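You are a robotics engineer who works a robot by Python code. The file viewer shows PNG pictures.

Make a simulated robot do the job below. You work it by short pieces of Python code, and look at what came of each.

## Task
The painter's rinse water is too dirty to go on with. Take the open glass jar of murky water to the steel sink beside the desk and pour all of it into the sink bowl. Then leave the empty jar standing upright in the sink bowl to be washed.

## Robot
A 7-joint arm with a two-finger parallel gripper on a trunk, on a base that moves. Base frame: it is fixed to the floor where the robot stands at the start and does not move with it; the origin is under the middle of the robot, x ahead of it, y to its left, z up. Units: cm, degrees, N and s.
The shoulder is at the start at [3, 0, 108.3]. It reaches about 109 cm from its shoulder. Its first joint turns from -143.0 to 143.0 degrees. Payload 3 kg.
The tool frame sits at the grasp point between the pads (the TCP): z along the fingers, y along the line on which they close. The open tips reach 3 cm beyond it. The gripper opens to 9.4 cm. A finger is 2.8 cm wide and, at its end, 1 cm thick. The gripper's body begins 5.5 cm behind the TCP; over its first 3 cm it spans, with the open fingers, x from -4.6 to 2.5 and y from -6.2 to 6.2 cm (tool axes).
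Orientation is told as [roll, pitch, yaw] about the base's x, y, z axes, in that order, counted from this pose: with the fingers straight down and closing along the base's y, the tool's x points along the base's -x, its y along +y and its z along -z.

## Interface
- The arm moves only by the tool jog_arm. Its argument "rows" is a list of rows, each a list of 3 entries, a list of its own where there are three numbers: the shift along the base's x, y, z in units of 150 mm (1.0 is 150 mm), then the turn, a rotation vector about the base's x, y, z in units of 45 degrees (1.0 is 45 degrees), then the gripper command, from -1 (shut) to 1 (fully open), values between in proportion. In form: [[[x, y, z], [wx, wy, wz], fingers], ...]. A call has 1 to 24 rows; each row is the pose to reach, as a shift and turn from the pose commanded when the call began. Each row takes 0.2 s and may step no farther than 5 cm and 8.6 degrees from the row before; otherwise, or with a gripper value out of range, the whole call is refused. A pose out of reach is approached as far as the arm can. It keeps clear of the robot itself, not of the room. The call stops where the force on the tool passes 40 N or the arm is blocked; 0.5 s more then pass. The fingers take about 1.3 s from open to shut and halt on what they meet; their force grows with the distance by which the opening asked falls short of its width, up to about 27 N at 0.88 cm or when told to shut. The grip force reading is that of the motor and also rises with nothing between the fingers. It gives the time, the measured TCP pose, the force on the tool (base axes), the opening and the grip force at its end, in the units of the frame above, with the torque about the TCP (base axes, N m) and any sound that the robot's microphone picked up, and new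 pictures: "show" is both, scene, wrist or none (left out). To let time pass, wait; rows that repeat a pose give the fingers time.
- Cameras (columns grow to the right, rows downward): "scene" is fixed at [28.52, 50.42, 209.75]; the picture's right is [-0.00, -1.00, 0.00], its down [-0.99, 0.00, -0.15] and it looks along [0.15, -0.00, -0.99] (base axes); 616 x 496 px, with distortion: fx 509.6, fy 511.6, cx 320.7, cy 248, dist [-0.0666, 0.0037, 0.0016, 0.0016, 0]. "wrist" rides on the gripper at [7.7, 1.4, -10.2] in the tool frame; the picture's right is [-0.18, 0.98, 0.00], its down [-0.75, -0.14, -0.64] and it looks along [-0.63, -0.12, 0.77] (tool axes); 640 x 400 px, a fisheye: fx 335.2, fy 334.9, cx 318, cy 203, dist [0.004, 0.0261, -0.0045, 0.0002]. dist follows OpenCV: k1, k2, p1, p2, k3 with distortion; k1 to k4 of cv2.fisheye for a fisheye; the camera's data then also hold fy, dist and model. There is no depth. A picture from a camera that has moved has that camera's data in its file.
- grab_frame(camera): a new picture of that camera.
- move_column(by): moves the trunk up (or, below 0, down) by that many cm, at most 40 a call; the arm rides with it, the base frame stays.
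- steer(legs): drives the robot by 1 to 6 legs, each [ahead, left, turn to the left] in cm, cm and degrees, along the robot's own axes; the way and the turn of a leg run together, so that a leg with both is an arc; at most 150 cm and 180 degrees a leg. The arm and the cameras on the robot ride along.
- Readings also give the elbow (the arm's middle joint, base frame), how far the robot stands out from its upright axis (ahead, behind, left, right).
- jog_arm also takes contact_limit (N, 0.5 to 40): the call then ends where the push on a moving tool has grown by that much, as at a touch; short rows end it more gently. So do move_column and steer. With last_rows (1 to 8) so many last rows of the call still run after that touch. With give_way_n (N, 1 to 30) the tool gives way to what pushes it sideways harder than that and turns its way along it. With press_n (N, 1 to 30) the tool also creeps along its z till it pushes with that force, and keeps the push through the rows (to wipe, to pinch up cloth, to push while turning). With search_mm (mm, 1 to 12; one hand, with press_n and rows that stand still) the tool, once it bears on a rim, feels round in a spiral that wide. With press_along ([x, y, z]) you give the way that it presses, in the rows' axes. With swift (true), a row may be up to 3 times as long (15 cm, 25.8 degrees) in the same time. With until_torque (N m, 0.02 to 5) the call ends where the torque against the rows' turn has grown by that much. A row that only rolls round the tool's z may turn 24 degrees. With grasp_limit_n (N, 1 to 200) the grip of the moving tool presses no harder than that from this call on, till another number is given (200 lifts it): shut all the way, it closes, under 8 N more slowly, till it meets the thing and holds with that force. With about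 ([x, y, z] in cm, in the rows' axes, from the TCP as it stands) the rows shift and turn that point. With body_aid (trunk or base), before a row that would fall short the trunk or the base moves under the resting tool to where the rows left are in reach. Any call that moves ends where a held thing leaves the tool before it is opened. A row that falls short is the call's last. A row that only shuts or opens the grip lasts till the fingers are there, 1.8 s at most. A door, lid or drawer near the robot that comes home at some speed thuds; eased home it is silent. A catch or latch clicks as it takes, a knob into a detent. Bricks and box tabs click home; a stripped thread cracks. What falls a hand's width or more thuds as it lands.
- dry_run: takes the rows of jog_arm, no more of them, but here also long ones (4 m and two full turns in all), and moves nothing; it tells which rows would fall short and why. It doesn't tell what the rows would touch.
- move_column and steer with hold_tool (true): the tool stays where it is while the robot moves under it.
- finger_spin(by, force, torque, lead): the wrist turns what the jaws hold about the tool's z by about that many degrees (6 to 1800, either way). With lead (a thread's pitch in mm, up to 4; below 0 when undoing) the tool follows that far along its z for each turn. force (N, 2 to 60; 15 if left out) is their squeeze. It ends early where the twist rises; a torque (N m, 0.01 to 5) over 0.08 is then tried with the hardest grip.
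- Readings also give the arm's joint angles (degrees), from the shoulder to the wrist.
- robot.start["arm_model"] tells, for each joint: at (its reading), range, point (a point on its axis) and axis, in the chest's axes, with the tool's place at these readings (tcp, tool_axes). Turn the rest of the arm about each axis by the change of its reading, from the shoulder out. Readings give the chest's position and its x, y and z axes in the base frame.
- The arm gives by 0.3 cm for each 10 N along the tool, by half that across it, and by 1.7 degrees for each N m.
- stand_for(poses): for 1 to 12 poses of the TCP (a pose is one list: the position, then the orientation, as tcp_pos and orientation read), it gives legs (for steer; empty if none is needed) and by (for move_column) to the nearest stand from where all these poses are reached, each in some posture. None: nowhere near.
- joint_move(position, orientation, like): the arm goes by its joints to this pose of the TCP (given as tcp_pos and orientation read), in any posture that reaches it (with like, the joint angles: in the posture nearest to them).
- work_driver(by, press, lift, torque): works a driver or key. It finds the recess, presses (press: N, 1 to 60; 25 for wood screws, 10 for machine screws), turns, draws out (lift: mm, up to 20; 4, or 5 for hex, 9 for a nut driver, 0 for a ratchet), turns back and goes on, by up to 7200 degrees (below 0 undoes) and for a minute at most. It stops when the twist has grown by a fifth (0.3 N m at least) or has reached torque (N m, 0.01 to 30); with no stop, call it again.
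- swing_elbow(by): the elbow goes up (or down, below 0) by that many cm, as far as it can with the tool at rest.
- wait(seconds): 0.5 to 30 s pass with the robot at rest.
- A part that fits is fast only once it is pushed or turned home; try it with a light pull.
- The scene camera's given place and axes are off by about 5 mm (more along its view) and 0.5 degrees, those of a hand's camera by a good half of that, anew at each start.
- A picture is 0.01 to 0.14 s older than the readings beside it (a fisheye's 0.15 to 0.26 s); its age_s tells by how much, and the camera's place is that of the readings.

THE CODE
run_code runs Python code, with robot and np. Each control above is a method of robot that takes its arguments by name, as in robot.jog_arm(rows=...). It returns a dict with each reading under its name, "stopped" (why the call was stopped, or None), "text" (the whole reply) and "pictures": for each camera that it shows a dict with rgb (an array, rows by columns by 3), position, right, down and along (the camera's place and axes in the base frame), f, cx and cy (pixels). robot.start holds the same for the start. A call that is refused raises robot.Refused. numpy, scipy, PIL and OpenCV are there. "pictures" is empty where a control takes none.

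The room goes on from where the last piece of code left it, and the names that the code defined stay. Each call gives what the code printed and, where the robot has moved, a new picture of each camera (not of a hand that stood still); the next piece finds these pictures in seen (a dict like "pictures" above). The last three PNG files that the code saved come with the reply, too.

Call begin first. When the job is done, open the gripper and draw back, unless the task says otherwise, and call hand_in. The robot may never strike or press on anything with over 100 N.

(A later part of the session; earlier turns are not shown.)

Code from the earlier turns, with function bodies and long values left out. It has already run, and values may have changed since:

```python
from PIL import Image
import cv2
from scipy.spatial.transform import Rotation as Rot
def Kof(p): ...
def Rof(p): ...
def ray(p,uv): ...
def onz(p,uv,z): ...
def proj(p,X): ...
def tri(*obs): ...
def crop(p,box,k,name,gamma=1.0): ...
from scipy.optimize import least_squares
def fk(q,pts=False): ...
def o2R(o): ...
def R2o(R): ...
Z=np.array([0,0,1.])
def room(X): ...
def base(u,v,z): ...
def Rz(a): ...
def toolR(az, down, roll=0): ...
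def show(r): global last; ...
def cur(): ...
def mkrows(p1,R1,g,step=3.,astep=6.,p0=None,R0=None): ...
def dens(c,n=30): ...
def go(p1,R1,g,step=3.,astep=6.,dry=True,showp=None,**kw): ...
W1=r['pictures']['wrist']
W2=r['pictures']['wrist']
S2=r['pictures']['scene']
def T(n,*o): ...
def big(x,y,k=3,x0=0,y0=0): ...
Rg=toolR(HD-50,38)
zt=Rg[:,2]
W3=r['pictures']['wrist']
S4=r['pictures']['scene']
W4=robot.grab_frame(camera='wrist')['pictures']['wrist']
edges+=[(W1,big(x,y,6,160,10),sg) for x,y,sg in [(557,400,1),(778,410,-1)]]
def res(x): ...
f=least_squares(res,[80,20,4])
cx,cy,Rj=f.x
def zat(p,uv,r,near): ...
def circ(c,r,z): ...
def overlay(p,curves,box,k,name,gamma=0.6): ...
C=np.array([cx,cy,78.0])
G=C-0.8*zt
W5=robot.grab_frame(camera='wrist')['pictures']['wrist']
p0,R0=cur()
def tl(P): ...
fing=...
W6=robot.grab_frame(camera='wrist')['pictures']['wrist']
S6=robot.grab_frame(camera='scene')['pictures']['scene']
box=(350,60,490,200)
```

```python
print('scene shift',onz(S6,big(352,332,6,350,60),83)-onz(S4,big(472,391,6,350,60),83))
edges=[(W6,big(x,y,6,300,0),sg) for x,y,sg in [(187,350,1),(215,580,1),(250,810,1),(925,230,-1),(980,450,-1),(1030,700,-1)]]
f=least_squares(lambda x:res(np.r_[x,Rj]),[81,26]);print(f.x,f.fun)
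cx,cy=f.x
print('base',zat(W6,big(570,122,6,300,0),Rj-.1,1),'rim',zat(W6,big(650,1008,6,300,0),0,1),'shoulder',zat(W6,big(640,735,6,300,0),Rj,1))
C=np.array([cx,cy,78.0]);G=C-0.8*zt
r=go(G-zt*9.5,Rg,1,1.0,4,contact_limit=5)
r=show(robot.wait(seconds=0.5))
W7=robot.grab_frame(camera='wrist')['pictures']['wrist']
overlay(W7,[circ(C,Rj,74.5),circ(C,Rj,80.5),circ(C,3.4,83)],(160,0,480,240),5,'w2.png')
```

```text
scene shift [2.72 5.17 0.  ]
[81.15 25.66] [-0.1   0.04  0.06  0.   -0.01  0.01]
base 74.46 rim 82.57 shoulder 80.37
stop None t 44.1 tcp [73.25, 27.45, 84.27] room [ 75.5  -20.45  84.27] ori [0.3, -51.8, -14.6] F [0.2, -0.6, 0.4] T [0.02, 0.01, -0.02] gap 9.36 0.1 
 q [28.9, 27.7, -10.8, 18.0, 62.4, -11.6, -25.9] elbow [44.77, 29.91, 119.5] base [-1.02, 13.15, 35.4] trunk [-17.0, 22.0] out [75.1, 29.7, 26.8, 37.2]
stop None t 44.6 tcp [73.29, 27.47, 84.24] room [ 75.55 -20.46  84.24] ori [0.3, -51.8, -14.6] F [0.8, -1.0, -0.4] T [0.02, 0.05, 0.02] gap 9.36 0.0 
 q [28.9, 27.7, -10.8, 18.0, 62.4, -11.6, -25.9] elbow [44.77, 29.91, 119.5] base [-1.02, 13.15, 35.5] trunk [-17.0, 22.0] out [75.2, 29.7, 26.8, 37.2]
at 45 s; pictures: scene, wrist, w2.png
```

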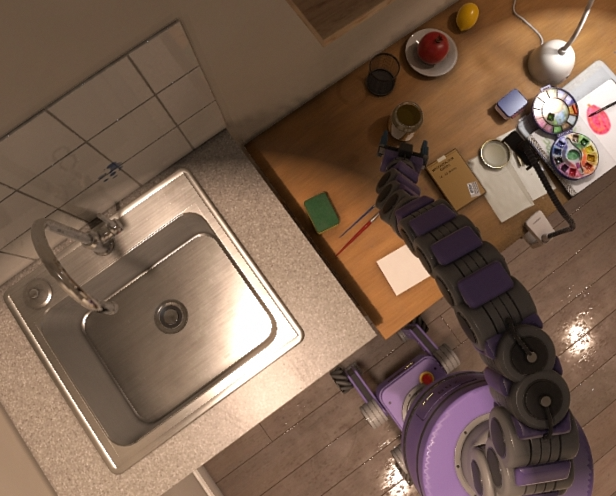

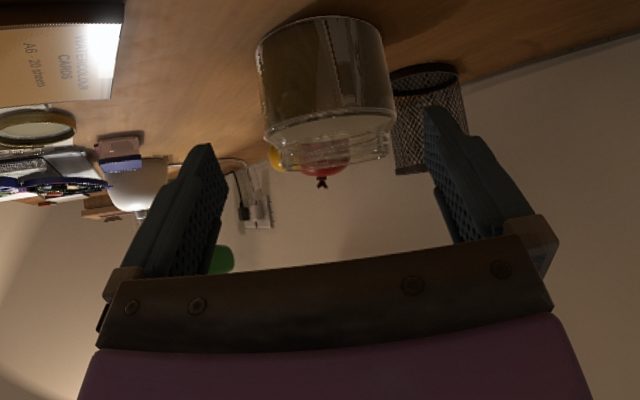

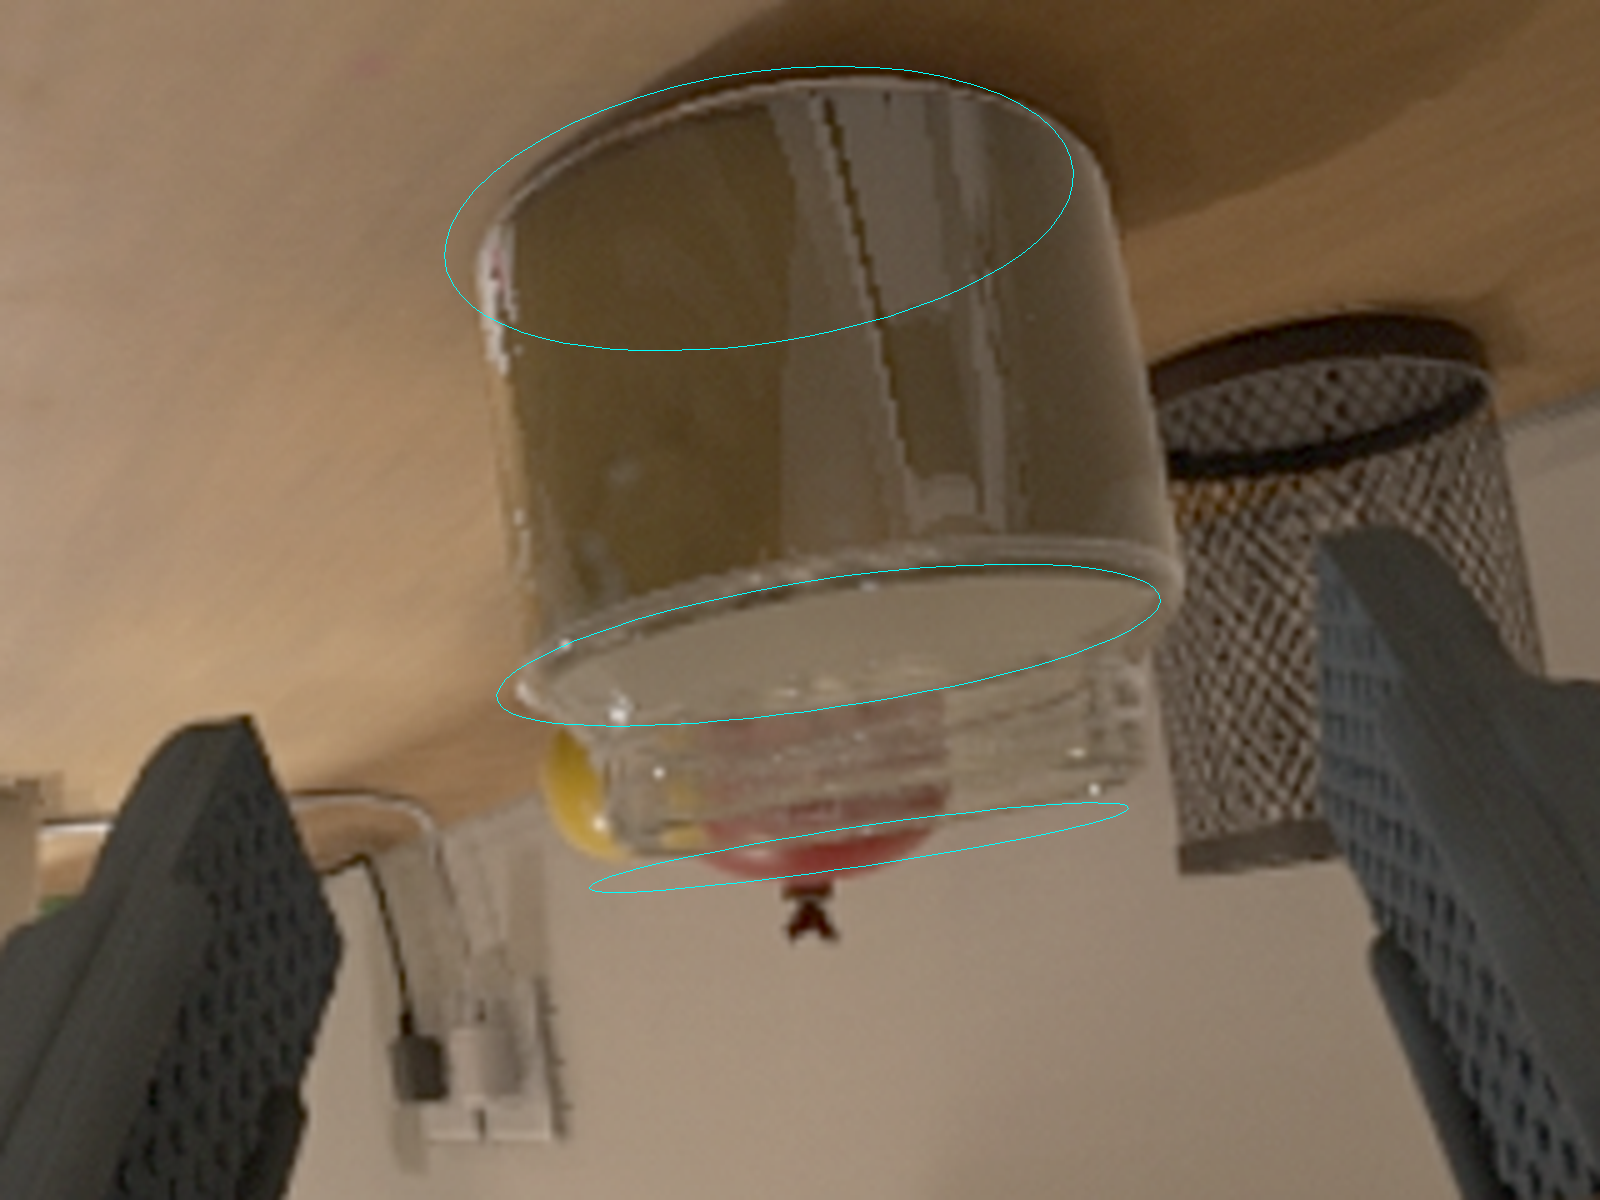

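```python
e6=edges
e7=[(W7,big(x,y,5,160,0),sg) for x,y,sg in [(478,290,1),(497,480,1),(516,660,1),(1110,210,-1),(1150,390,-1),(1184,560,-1)]]
edges=e6+e7
f=least_squares(res,[81,26,4.2]);print(f.x,f.fun)
edges=e7
f=least_squares(lambda x:res(np.r_[x,Rj]),[81,26]);print(f.x,f.fun)
cx,cy=f.x
C=np.array([cx,cy,77.8]);G=C-0.8*zt+0.15*Rg[:,1]
print(C,G)
r=go(G-zt*8.5,Rg,1,1.0,4,contact_limit=4)
r=go(G-zt*5,Rg,1,0.7,4,contact_limit=3)
r=show(robot.wait(seconds=0.5))
W8=robot.grab_frame(camera='wrist')['pictures']['wrist']
overlay(W8,[circ(C,Rj,74.5),circ(C,Rj,80.5),circ(C,3.4,82.6)],(160,0,500,280),4,'w2.png')
```

```text
[82.71 25.55  4.52] [-0.11  0.04  0.05  0.01 -0.01  0.02 -0.06  0.    0.07  0.02 -0.01 -0.03]
[81.22 26.02] [-0.06 -0.    0.06  0.02 -0.   -0.02]
[81.22 26.02 77.8 ] [80.65 26.32 78.29]
stop None t 45.6 tcp [74.2, 28.0, 83.56] room [ 76.6  -20.56  83.56] ori [0.3, -52.2, -14.7] F [0.8, -0.5, 0.9] T [0.02, 0.01, 0.01] gap 9.36 0.1 
 q [27.5, 28.5, -9.5, 17.0, 63.1, -11.5, -28.6] elbow [45.3, 29.72, 117.89] base [-1.02, 13.15, 35.5] trunk [-17.0, 22.0] out [76.1, 29.7, 26.8, 37.3]
stop None t 47.5 tcp [76.73, 27.45, 81.57] room [ 78.33 -22.48  81.57] ori [0.1, -52.1, -14.3] F [0.3, 0.9, 0.1] T [-0.03, -0.01, 0.03] gap 9.36 0.2 
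 q [25.4, 30.5, -6.0, 14.4, 63.5, -10.5, -35.7] elbow [46.61, 28.58, 114.94] base [-1.02, 13.15, 35.5] trunk [-17.0, 22.0] out [77.9, 29.7, 26.8, 39.3]
stop None t 48.0 tcp [76.76, 27.44, 81.58] room [ 78.35 -22.51  81.58] ori [0.1, -52.1, -14.3] F [0.0, 1.3, 0.4] T [0.0, 0.0, -0.02] gap 9.36 0.1 
 q [25.4, 30.5, -6.0, 14.3, 63.4, -10.5, -35.7] elbow [46.61, 28.58, 114.94] base [-1.02, 13.15, 35.5] trunk [-17.0, 22.0] out [77.9, 29.7, 26.8, 39.3]
at 48 s; pictures: scene, wrist, w2.png
```

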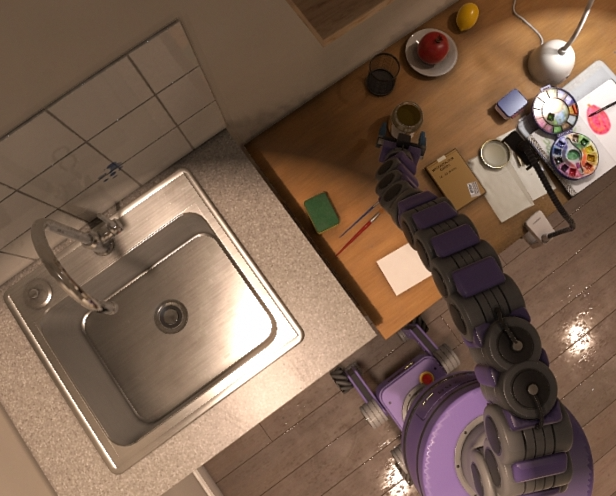

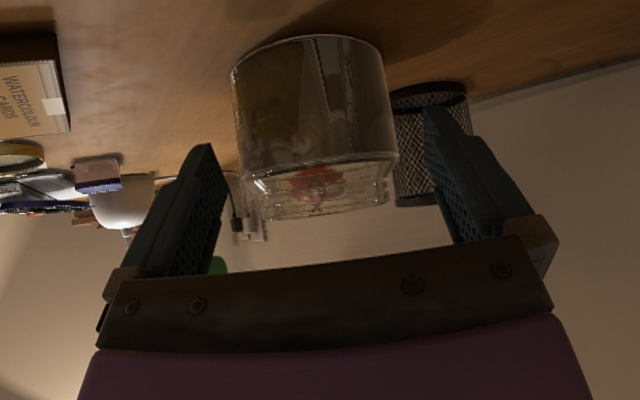

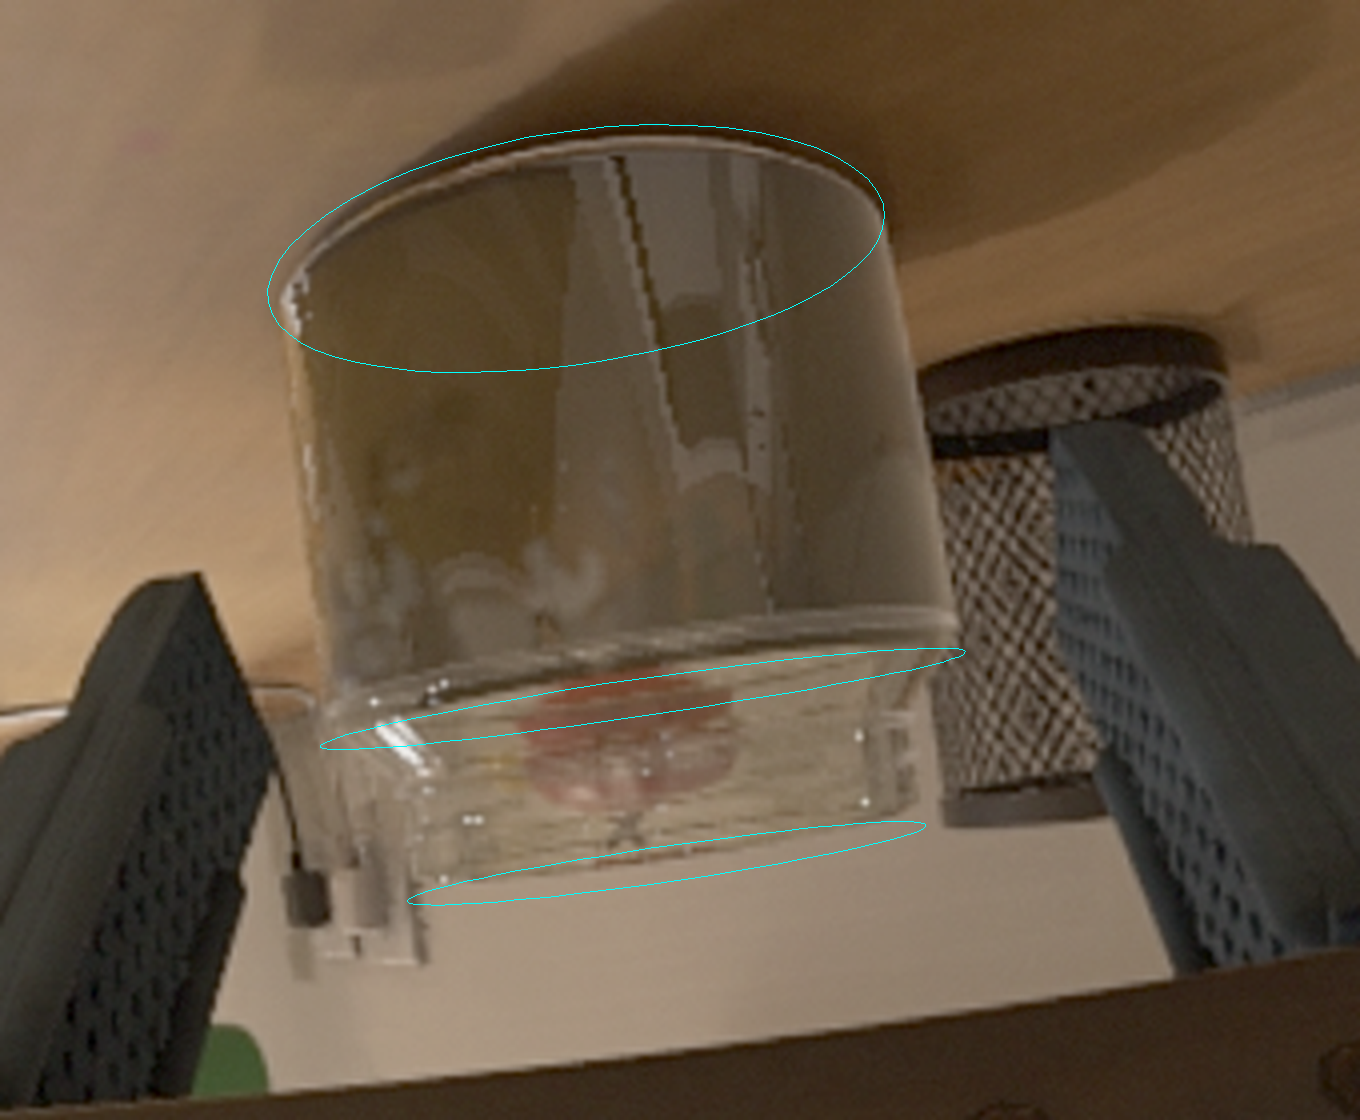

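```python
e8=[(W8,big(x,y,4,160,0),sg) for x,y,sg in [(281,320,1),(299,500,1),(319,700,1),(890,240,-1),(925,430,-1),(958,610,-1)]]
for edges in (e7+e8,e6+e7+e8):
    f=least_squares(res,[81,26,4.2]);print(f.x,f.fun)
p0,R0=cur()
for Rr in (4.1,4.21,4.35,4.5):
    edges=e8
    f=least_squares(lambda x:res(np.r_[x,Rr]),[81,26]);cx,cy=f.x
    print(Rr,f.x,'tool',(np.r_[f.x,77.8]-p0)@R0,'base z',zat(W8,big(590,140,4,160,0),Rr-.1,1),'rim',zat(W8,big(680,852,4,160,0),3.4,1))
# scene based width
a=onz(S4,big(343,440,6,350,60),77);b=onz(S4,big(540,470,6,350,60),77)
print(np.linalg.norm(a-b))
a=onz(S2,big(258,400,16,395,100),80.5);b=onz(S2,big(768,450,16,395,100),80.5)
print(np.linalg.norm(a-b))
```

```text
[82.75 25.53  4.53] [-0.06 -0.    0.07  0.01 -0.02 -0.04 -0.05 -0.03  0.08 -0.    0.05 -0.  ]
[82.69 25.55  4.51] [-0.1   0.04  0.05  0.01 -0.01  0.01 -0.06  0.    0.07  0.01 -0.02 -0.04 -0.06 -0.03  0.08 -0.    0.04 -0.  ]
4.1 [81.06 26.13] tool [ 0.22 -0.21  5.87] base z 74.65 rim 82.3
4.21 [81.5  25.98] tool [-0.06 -0.26  6.23] base z 74.47 rim 82.33
4.35 [82.06 25.78] tool [-0.42 -0.32  6.7 ] base z 74.24 rim 82.37
4.5 [82.65 25.56] tool [-0.81 -0.38  7.19] base z 73.99 rim 82.4
9.0843430530929
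8.575645965695458
at 48 s; pictures: none, as the robot has not moved
```

```python
p0,R0=cur()
p1=p0-0.17*Rg[:,1]+3.0*zt
r=go(p1,Rg,1,0.4,4,contact_limit=3)
r=show(robot.wait(seconds=0.5))
W9=robot.grab_frame(camera='wrist')['pictures']['wrist']
C=np.array([82.06,25.78,77.8])
overlay(W9,[circ(C,4.35,74.3),circ(C,4.35,80.3),circ(C,3.5,82.4)],(160,0,500,280),4,'w2.png')
crop(robot.grab_frame(camera='scene')['pictures']['scene'],(370,90,440,170),12,'s2.png',0.6)
```

```text
stop None t 50.8 tcp [78.88, 26.7, 79.63] room [ 79.64 -24.35  79.63] ori [-0.2, -51.8, -14.1] F [0.2, 0.0, -0.8] T [0.0, -0.01, 0.0] gap 9.36 0.0 
 q [21.1, 32.5, -1.6, 11.5, 67.4, -9.0, -44.5] elbow [47.16, 28.14, 112.34] base [-1.02, 13.15, 35.5] trunk [-17.0, 22.0] out [79.3, 29.7, 26.8, 41.3]
stop None t 51.3 tcp [78.86, 26.69, 79.64] room [ 79.62 -24.34  79.64] ori [-0.2, -51.8, -14.1] F [0.1, -0.9, 0.6] T [-0.01, 0.05, 0.01] gap 9.36 0.1 
 q [21.2, 32.5, -1.6, 11.5, 67.3, -9.0, -44.4] elbow [47.16, 28.14, 112.34] base [-1.03, 13.15, 35.5] trunk [-17.0, 22.0] out [79.3, 29.7, 26.8, 41.3]
at 51 s; pictures: scene, wrist, w2.png, s2.png
```

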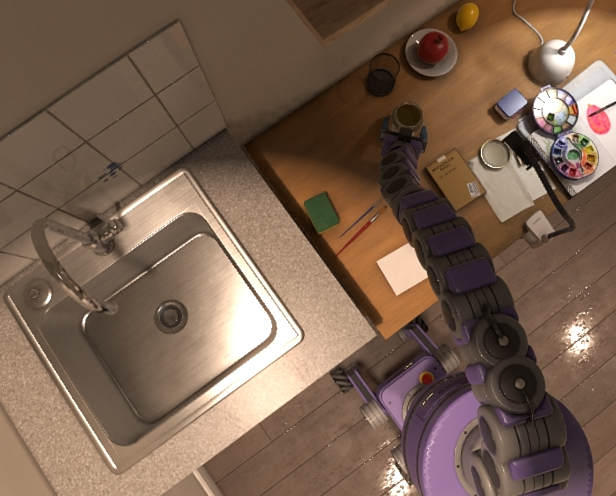

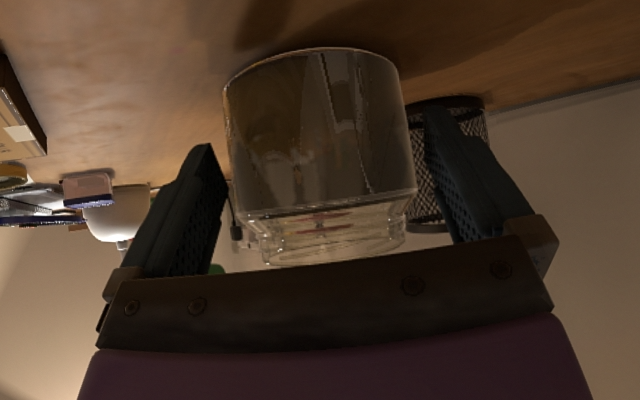

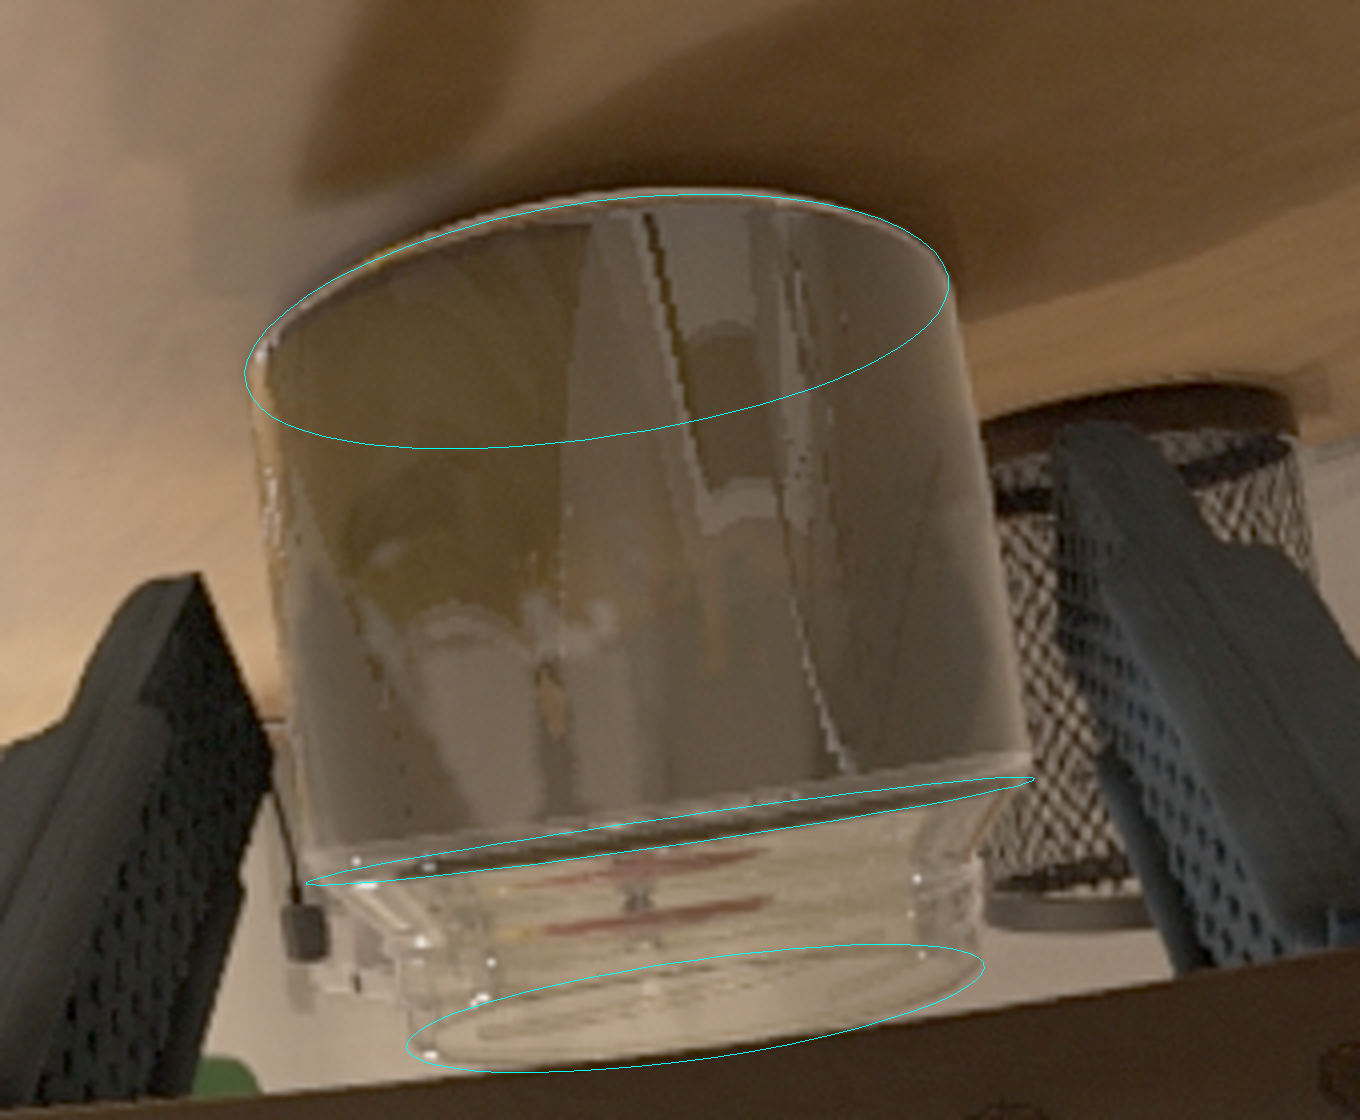

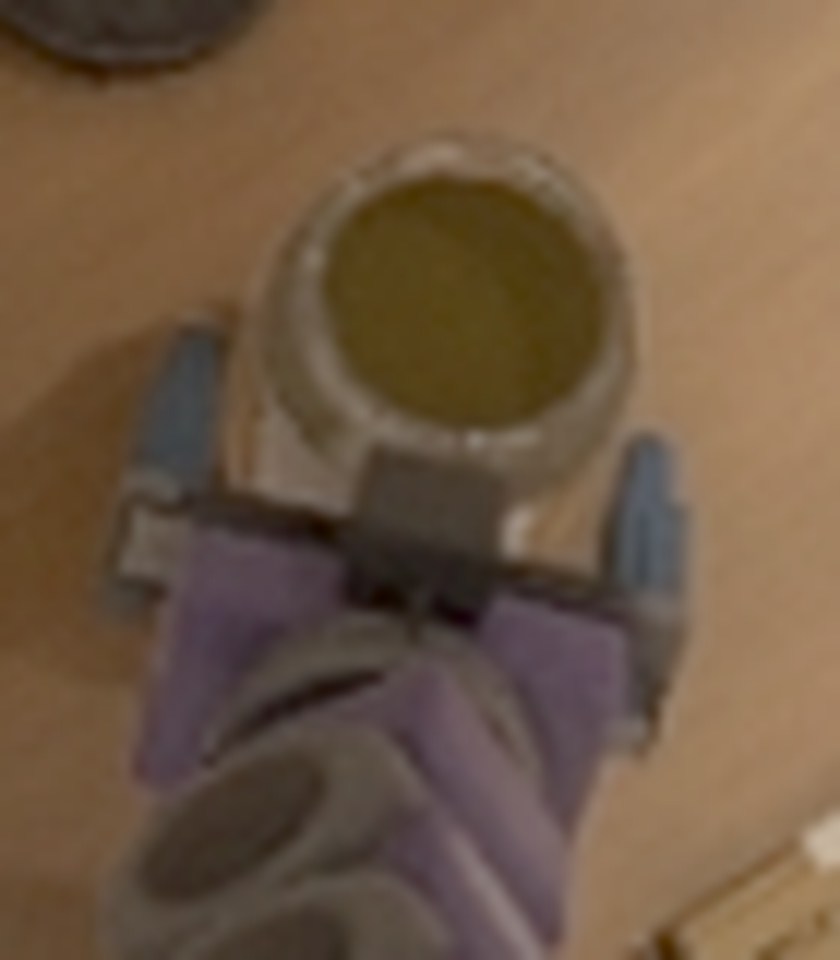

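```python
C=np.array([82.06,25.78,77.7]);G=C-0.7*zt+0.12*Rg[:,1]
p0,R0=cur();print((G-p0)@Rg)
r=go(G,Rg,1,0.4,4,contact_limit=3)
r=show(robot.wait(seconds=1.0));F0=np.array(r['force']);Tq0=np.array(r['wrist_torque'])
W10=robot.grab_frame(camera='wrist')['pictures']['wrist']
overlay(W10,[circ(C,4.35,74.3),circ(C,4.35,80.3),circ(C,3.5,82.4)],(160,0,500,280),4,'w2.png')
```

```text
[-0.52  0.03  3.12]
stop None t 53.3 tcp [81.8, 25.9, 77.92] room [ 81.54 -26.7   77.92] ori [-0.2, -52.0, -14.2] F [-1.5, -1.3, 1.4] T [-0.04, -0.02, -0.06] gap 9.36 0.1 
 q [18.0, 35.4, 1.3, 7.1, 83.9, -7.5, -63.9] elbow [47.29, 27.62, 108.59] base [-1.02, 13.15, 35.5] trunk [-17.0, 22.0] out [81.1, 29.7, 26.8, 43.4]
stop None t 54.3 tcp [81.81, 25.91, 77.92] room [ 81.56 -26.7   77.92] ori [-0.2, -52.0, -14.3] F [-0.8, -2.3, 0.0] T [-0.02, 0.01, -0.01] gap 9.36 0.0 
 q [18.0, 35.4, 1.4, 7.1, 83.7, -7.5, -63.6] elbow [47.41, 27.59, 108.48] base [-1.03, 13.14, 35.5] trunk [-17.0, 22.0] out [81.1, 29.7, 26.8, 43.4]
at 54 s; pictures: scene, wrist, w2.png
```

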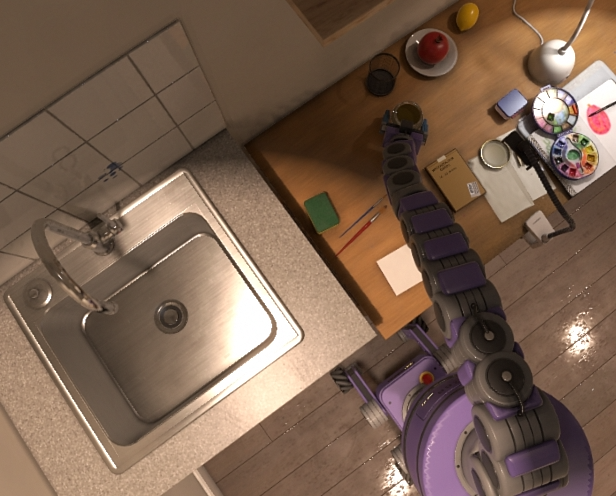

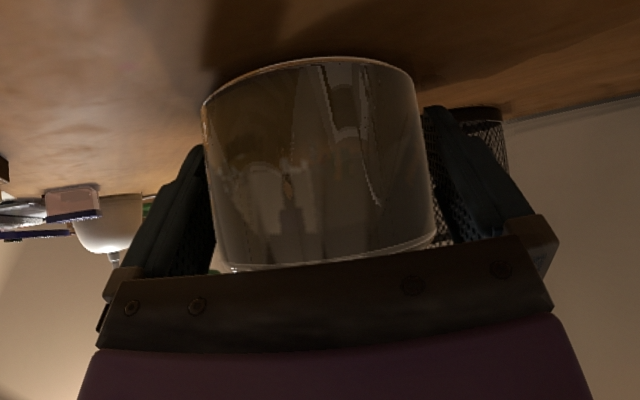

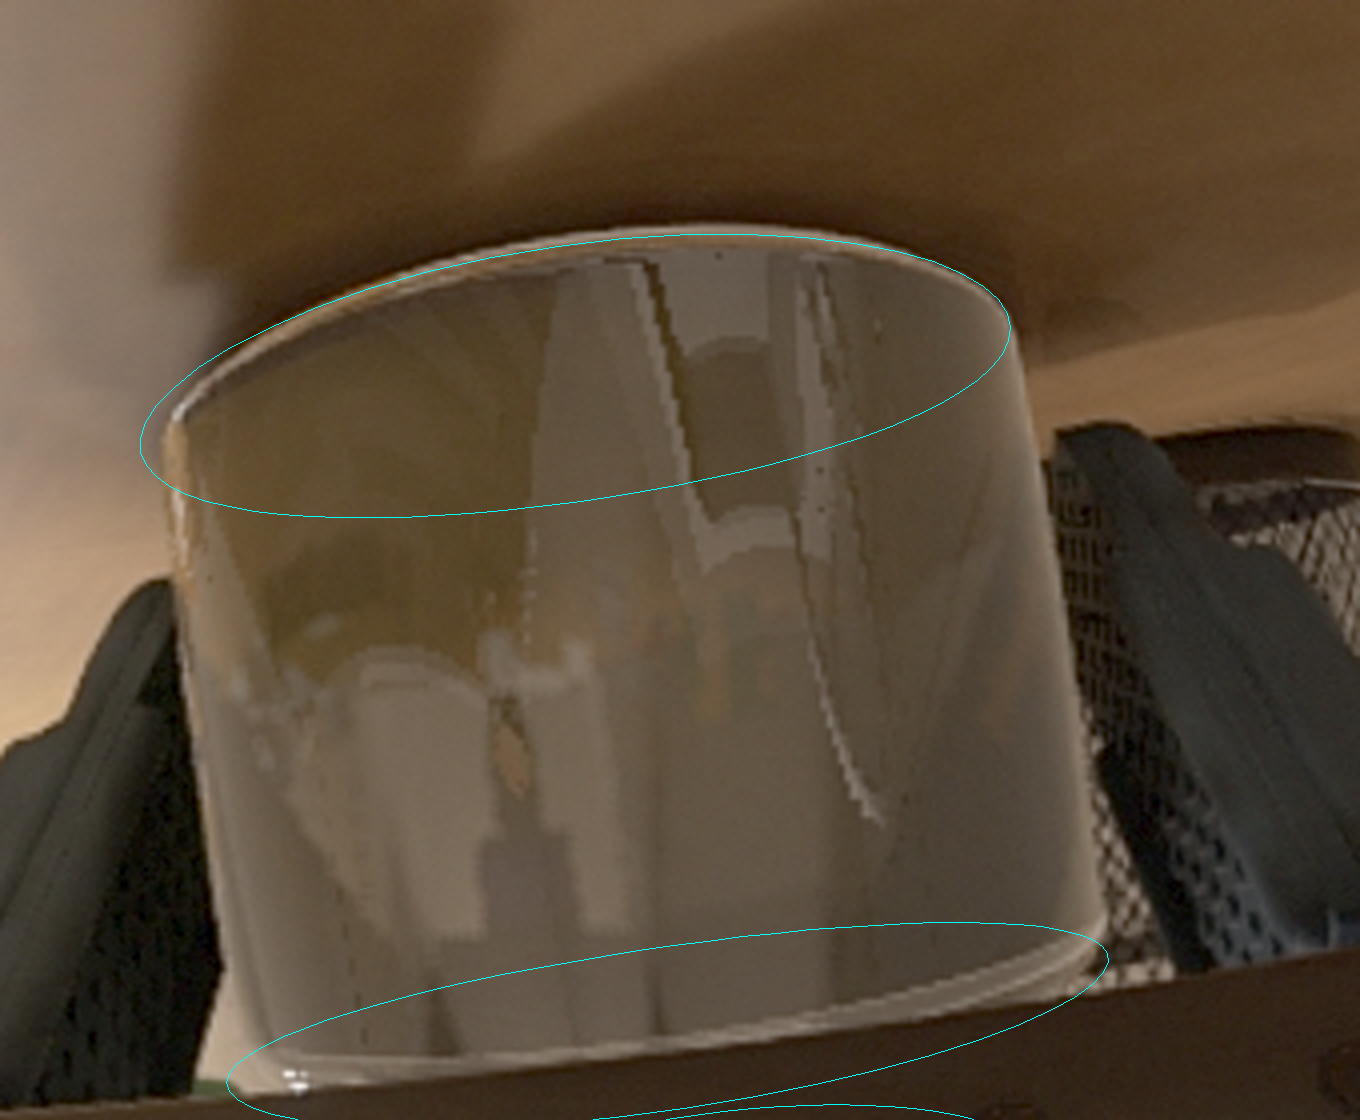

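```python
d=list((-0.2*Rg[:,1]+np.array([0,0,0.1]))/15)
rows=[[d,[0,0,0],g] for g in (1,1,0.92,0.88,0.84,0.8,0.75,0.7,0.6,0.4,0,-1,-1,-1)]
r=show(robot.jog_arm(rows=rows))
r=show(robot.wait(seconds=1.0))
W11=robot.grab_frame(camera='wrist')['pictures']['wrist']
crop(W11,(160,0,500,280),4,'w2.png',0.6)
```

```text
stop None t 57.5 tcp [81.71, 25.75, 78.19] room [ 81.38 -26.77  78.19] ori [-0.1, -52.0, -14.0] F [-1.9, 1.0, 0.3] T [0.05, 0.01, 0.08] gap 9.17 26.4 
 q [17.9, 35.2, 1.6, 7.3, 82.6, -7.2, -62.8] elbow [47.45, 27.82, 108.63] base [-1.02, 13.15, 35.5] trunk [-17.0, 22.0] out [80.9, 29.7, 26.8, 43.5]
stop None t 58.5 tcp [81.71, 25.74, 78.19] room [ 81.38 -26.78  78.19] ori [-0.1, -52.0, -14.0] F [-1.2, 0.3, 0.3] T [-0.04, 0.0, -0.04] gap 9.17 26.7 
 q [17.9, 35.2, 1.6, 7.3, 82.6, -7.3, -62.8] elbow [47.45, 27.82, 108.63] base [-1.02, 13.15, 35.5] trunk [-17.0, 22.0] out [80.9, 29.7, 26.8, 43.5]
at 59 s; pictures: scene, wrist, w2.png
```

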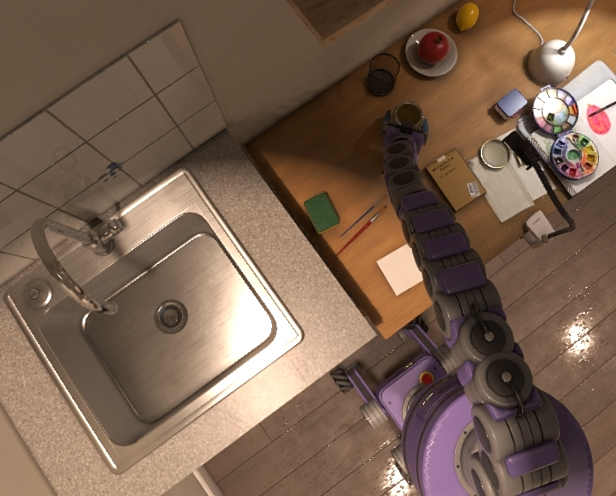

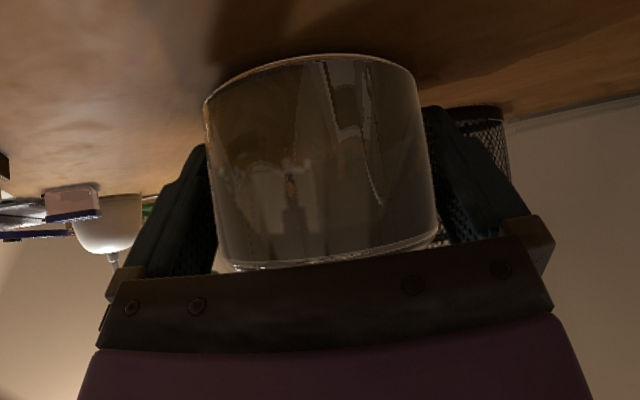

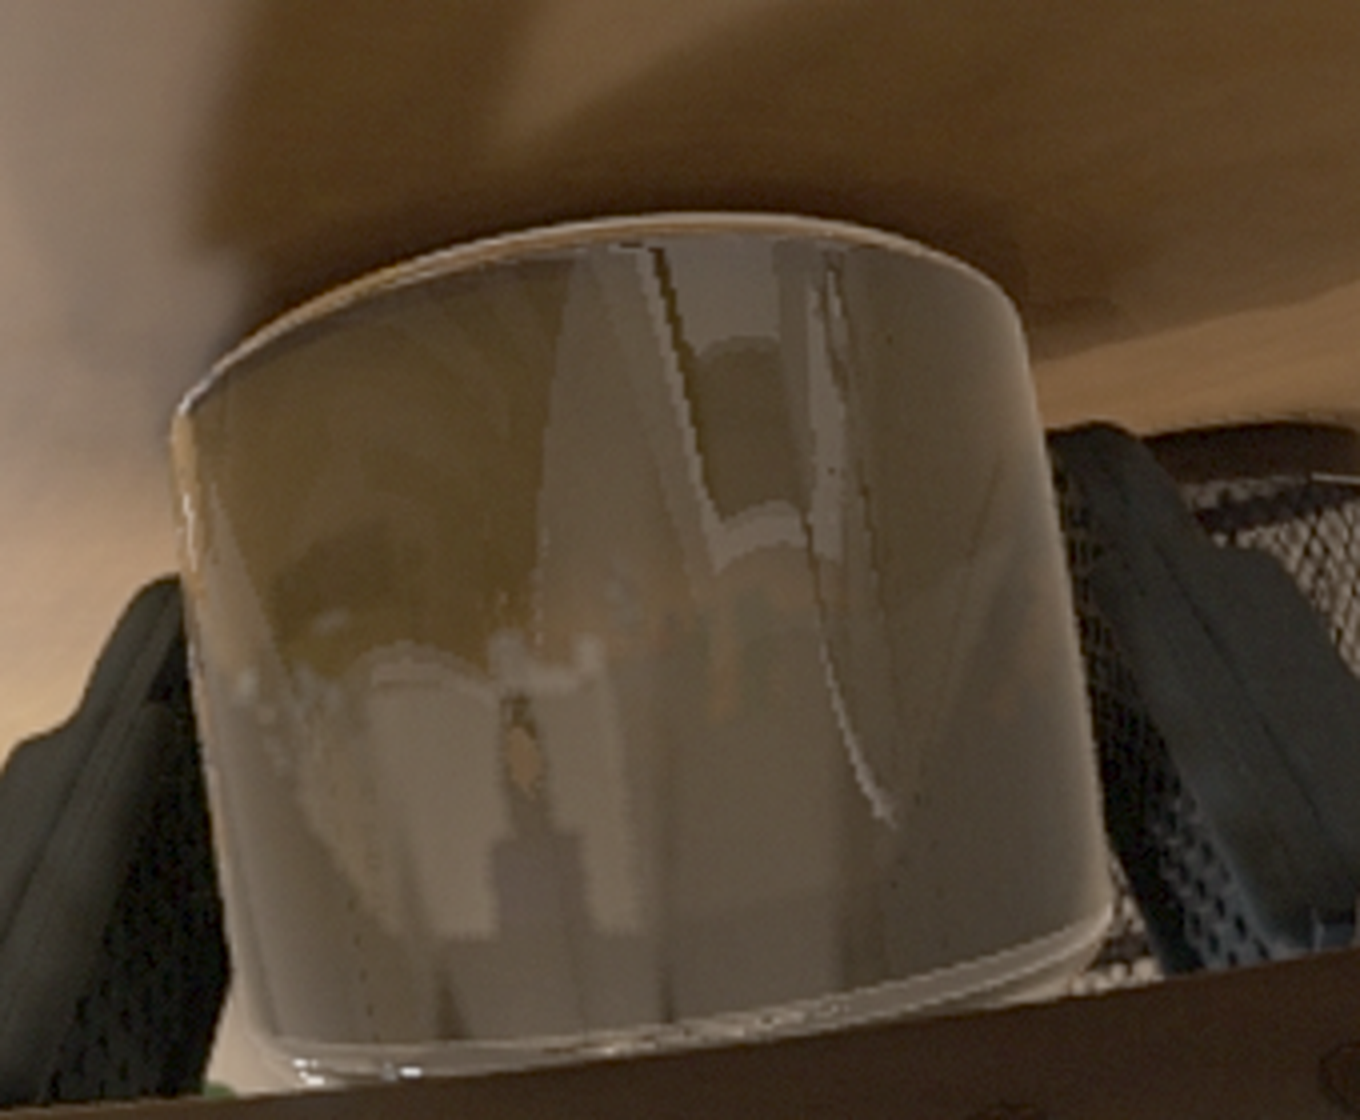

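```python
e11=[(W11,big(x,y,4,160,0),sg) for x,y,sg in [(170,440,1),(200,740,1),(226,970,1),(1024,330,-1),(1068,600,-1),(1110,890,-1)]]
p0,R0=cur()
for Rr in (4.4,4.5,4.6,4.7):
    edges=e11
    f=least_squares(lambda x:res(np.r_[x,Rr]),[81,26]);cx,cy=f.x
    c=(np.r_[f.x,p0[2]]-p0)@R0
    print(Rr,f.x,'horiz ahead',np.dot(f.x-p0[:2],zt[:2])/np.linalg.norm(zt[:2]),'tool',c,'base z',zat(W11,big(630,217,4,160,0),Rr-.1,1),'shoulder',zat(W11,big(680,1030,4,160,0),Rr,1))
crop(seen['scene'],(370,90,440,170),12,'s2.png',0.6)
```

```text
4.4 [82.55 25.61] horiz ahead 0.8448942729685073 tool [-0.52  0.08  0.67] base z 74.18 shoulder 80.03
4.5 [82.84 25.5 ] horiz ahead 1.1522053521839712 tool [-0.71  0.05  0.91] base z 74.09 shoulder 80.07
4.6 [83.13 25.4 ] horiz ahead 1.459516431673324 tool [-0.9   0.01  1.15] base z 74.0 shoulder 80.11
4.7 [83.42 25.29] horiz ahead 1.766827510822874 tool [-1.09 -0.02  1.39] base z 73.9 shoulder 80.15
at 59 s; pictures: s2.png
```

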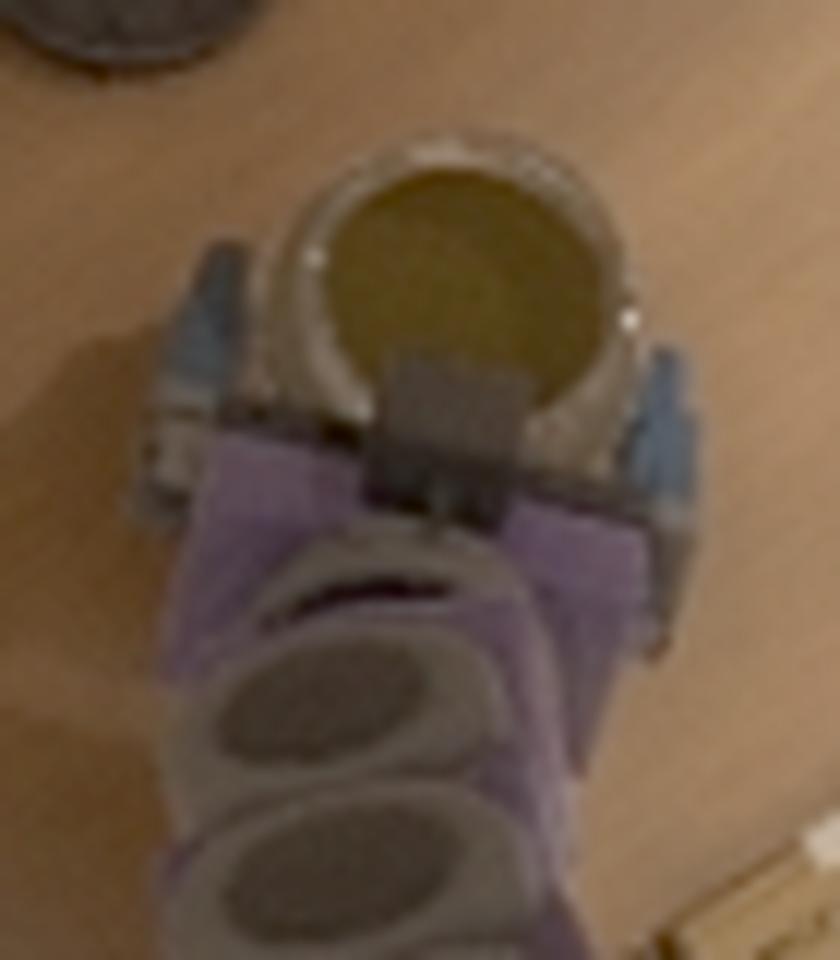

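```python
r=show(robot.jog_arm(rows=[[[0,0,0],[0,0,0],g] for g in (0.85,0.95,1,1,1)]))
p0,R0=cur();h=np.r_[R0[:2,2],0];h/=np.linalg.norm(h)
rows=[[list((h*0.6+Z*0.05)*k/4/15),[0,0,0],1] for k in (1,2,3,4,4)]
r=show(robot.jog_arm(rows=rows,contact_limit=4))
r=show(robot.jog_arm(rows=[[[0,0,0],[0,0,0],g] for g in (0.88,0.8,0.7,0.4,-1,-1,-1)]))
r=show(robot.wait(seconds=1.0));F0=np.array(r['force']);Tq0=np.array(r['wrist_torque'])
W12=robot.grab_frame(camera='wrist')['pictures']['wrist']
crop(W12,(160,0,500,280),4,'w2.png',0.6)
```

```text
stop None t 59.9 tcp [81.63, 25.85, 78.08] room [ 81.37 -26.64  78.08] ori [0.0, -52.1, -14.2] F [0.3, -0.1, -0.9] T [0.0, 0.02, 0.04] gap 9.38 0.0 
 q [17.7, 35.2, 1.7, 7.3, 82.1, -7.3, -62.1] elbow [47.7, 27.41, 108.64] base [-1.02, 13.15, 35.5] trunk [-17.0, 22.0] out [81.0, 29.7, 26.8, 43.5]
stop None t 62.0 tcp [82.24, 25.63, 78.33] room [ 81.74 -27.18  78.33] ori [0.2, -52.0, -14.3] F [0.6, -0.2, -0.5] T [0.02, 0.0, -0.04] gap 9.38 0.1 
 q [18.7, 35.5, 1.2, 6.7, 86.0, -7.3, -66.4] elbow [48.09, 27.22, 108.45] base [-1.02, 13.15, 35.5] trunk [-17.0, 22.0] out [81.3, 29.7, 26.8, 44.0]
stop None t 63.9 tcp [82.26, 25.65, 78.33] room [ 81.77 -27.17  78.33] ori [0.0, -51.8, -14.2] F [-1.4, -0.9, 0.2] T [0.04, -0.04, 0.02] gap 9.3 26.4 
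 q [19.1, 35.6, 1.0, 6.6, 87.4, -7.3, -67.9] elbow [47.91, 27.15, 108.54] base [-1.03, 13.15, 35.5] trunk [-17.0, 22.0] out [81.3, 29.7, 26.8, 43.9]
stop None t 64.9 tcp [82.26, 25.65, 78.33] room [ 81.77 -27.17  78.33] ori [0.0, -51.8, -14.2] F [-1.3, -0.1, 1.8] T [-0.01, 0.03, -0.05] gap 9.3 26.0 
 q [19.1, 35.6, 1.0, 6.6, 87.4, -7.3, -67.9] elbow [47.91, 27.15, 108.54] base [-1.02, 13.15, 35.5] trunk [-17.0, 22.0] out [81.3, 29.7, 26.8, 43.9]
at 65 s; pictures: scene, wrist, w2.png
```

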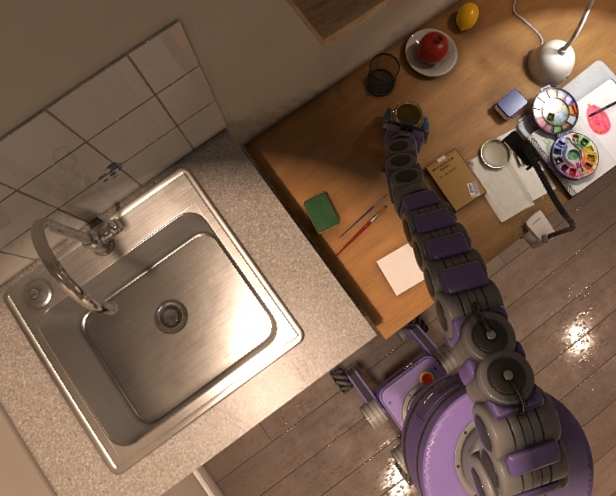

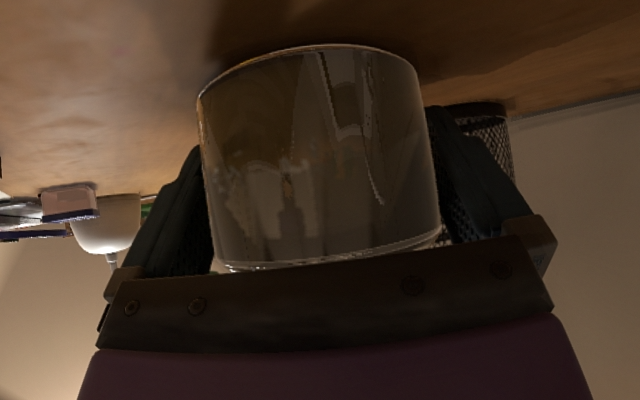

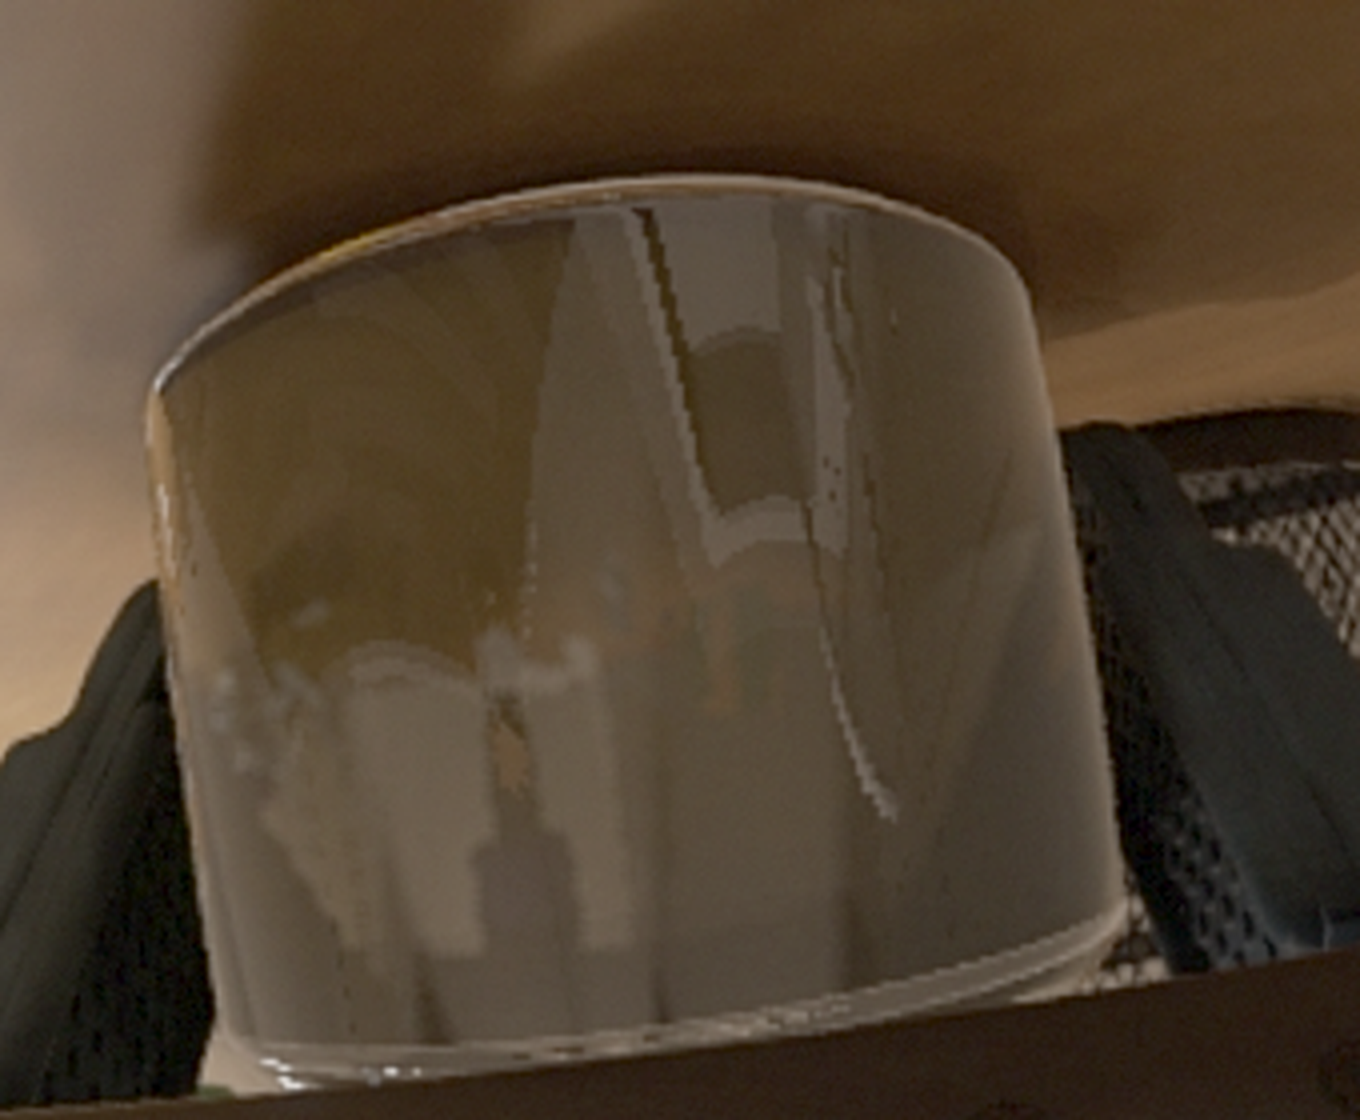

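```python
pg,Rgr=cur()
def smooth(p1,R1,g=-1,n=12,dry=True,**kw):
    p0,R0=cur();dp=np.array(p1)-p0;rv=Rot.from_matrix(R1@R0.T).as_rotvec(degrees=True)
    ss=[0.5-0.5*np.cos(np.pi*k/n) for k in range(1,n+1)]
    rows=[[list(dp*t/15),list(rv*t/45),g] for t in ss]
    if dry:
        t=robot.dry_run(rows=rows)['text']
        if 'every row is in reach' not in t: print('DRY:',t); return None
    return show(robot.jog_arm(rows=rows,**kw))
r=smooth(pg+Z*1.5,Rgr,n=8)
r=show(robot.wait(seconds=2.0))
W13=robot.grab_frame(camera='wrist')['pictures']['wrist']
crop(W13,(160,0,500,280),4,'w2.png',0.6)
```

```text
stop None t 66.9 tcp [82.23, 25.61, 79.72] room [ 81.72 -27.19  79.72] ori [0.0, -51.7, -14.2] F [0.4, 0.6, -5.4] T [0.03, 0.03, 0.0] gap 9.3 26.5 
 q [18.3, 34.3, 1.5, 7.8, 83.8, -7.2, -64.2] elbow [47.98, 27.48, 110.34] base [-1.02, 13.15, 35.5] trunk [-17.0, 22.0] out [81.3, 29.7, 26.8, 44.0]
stop None t 68.9 tcp [82.25, 25.61, 79.72] room [ 81.74 -27.2   79.72] ori [0.0, -51.7, -14.2] F [-0.8, -0.1, -5.8] T [0.03, 0.0, -0.02] gap 9.3 26.9 
 q [18.3, 34.3, 1.5, 7.8, 83.8, -7.2, -64.2] elbow [47.98, 27.48, 110.34] base [-1.02, 13.15, 35.5] trunk [-17.0, 22.0] out [81.3, 29.7, 26.8, 44.0]
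at 69 s; pictures: scene, wrist, w2.png
```

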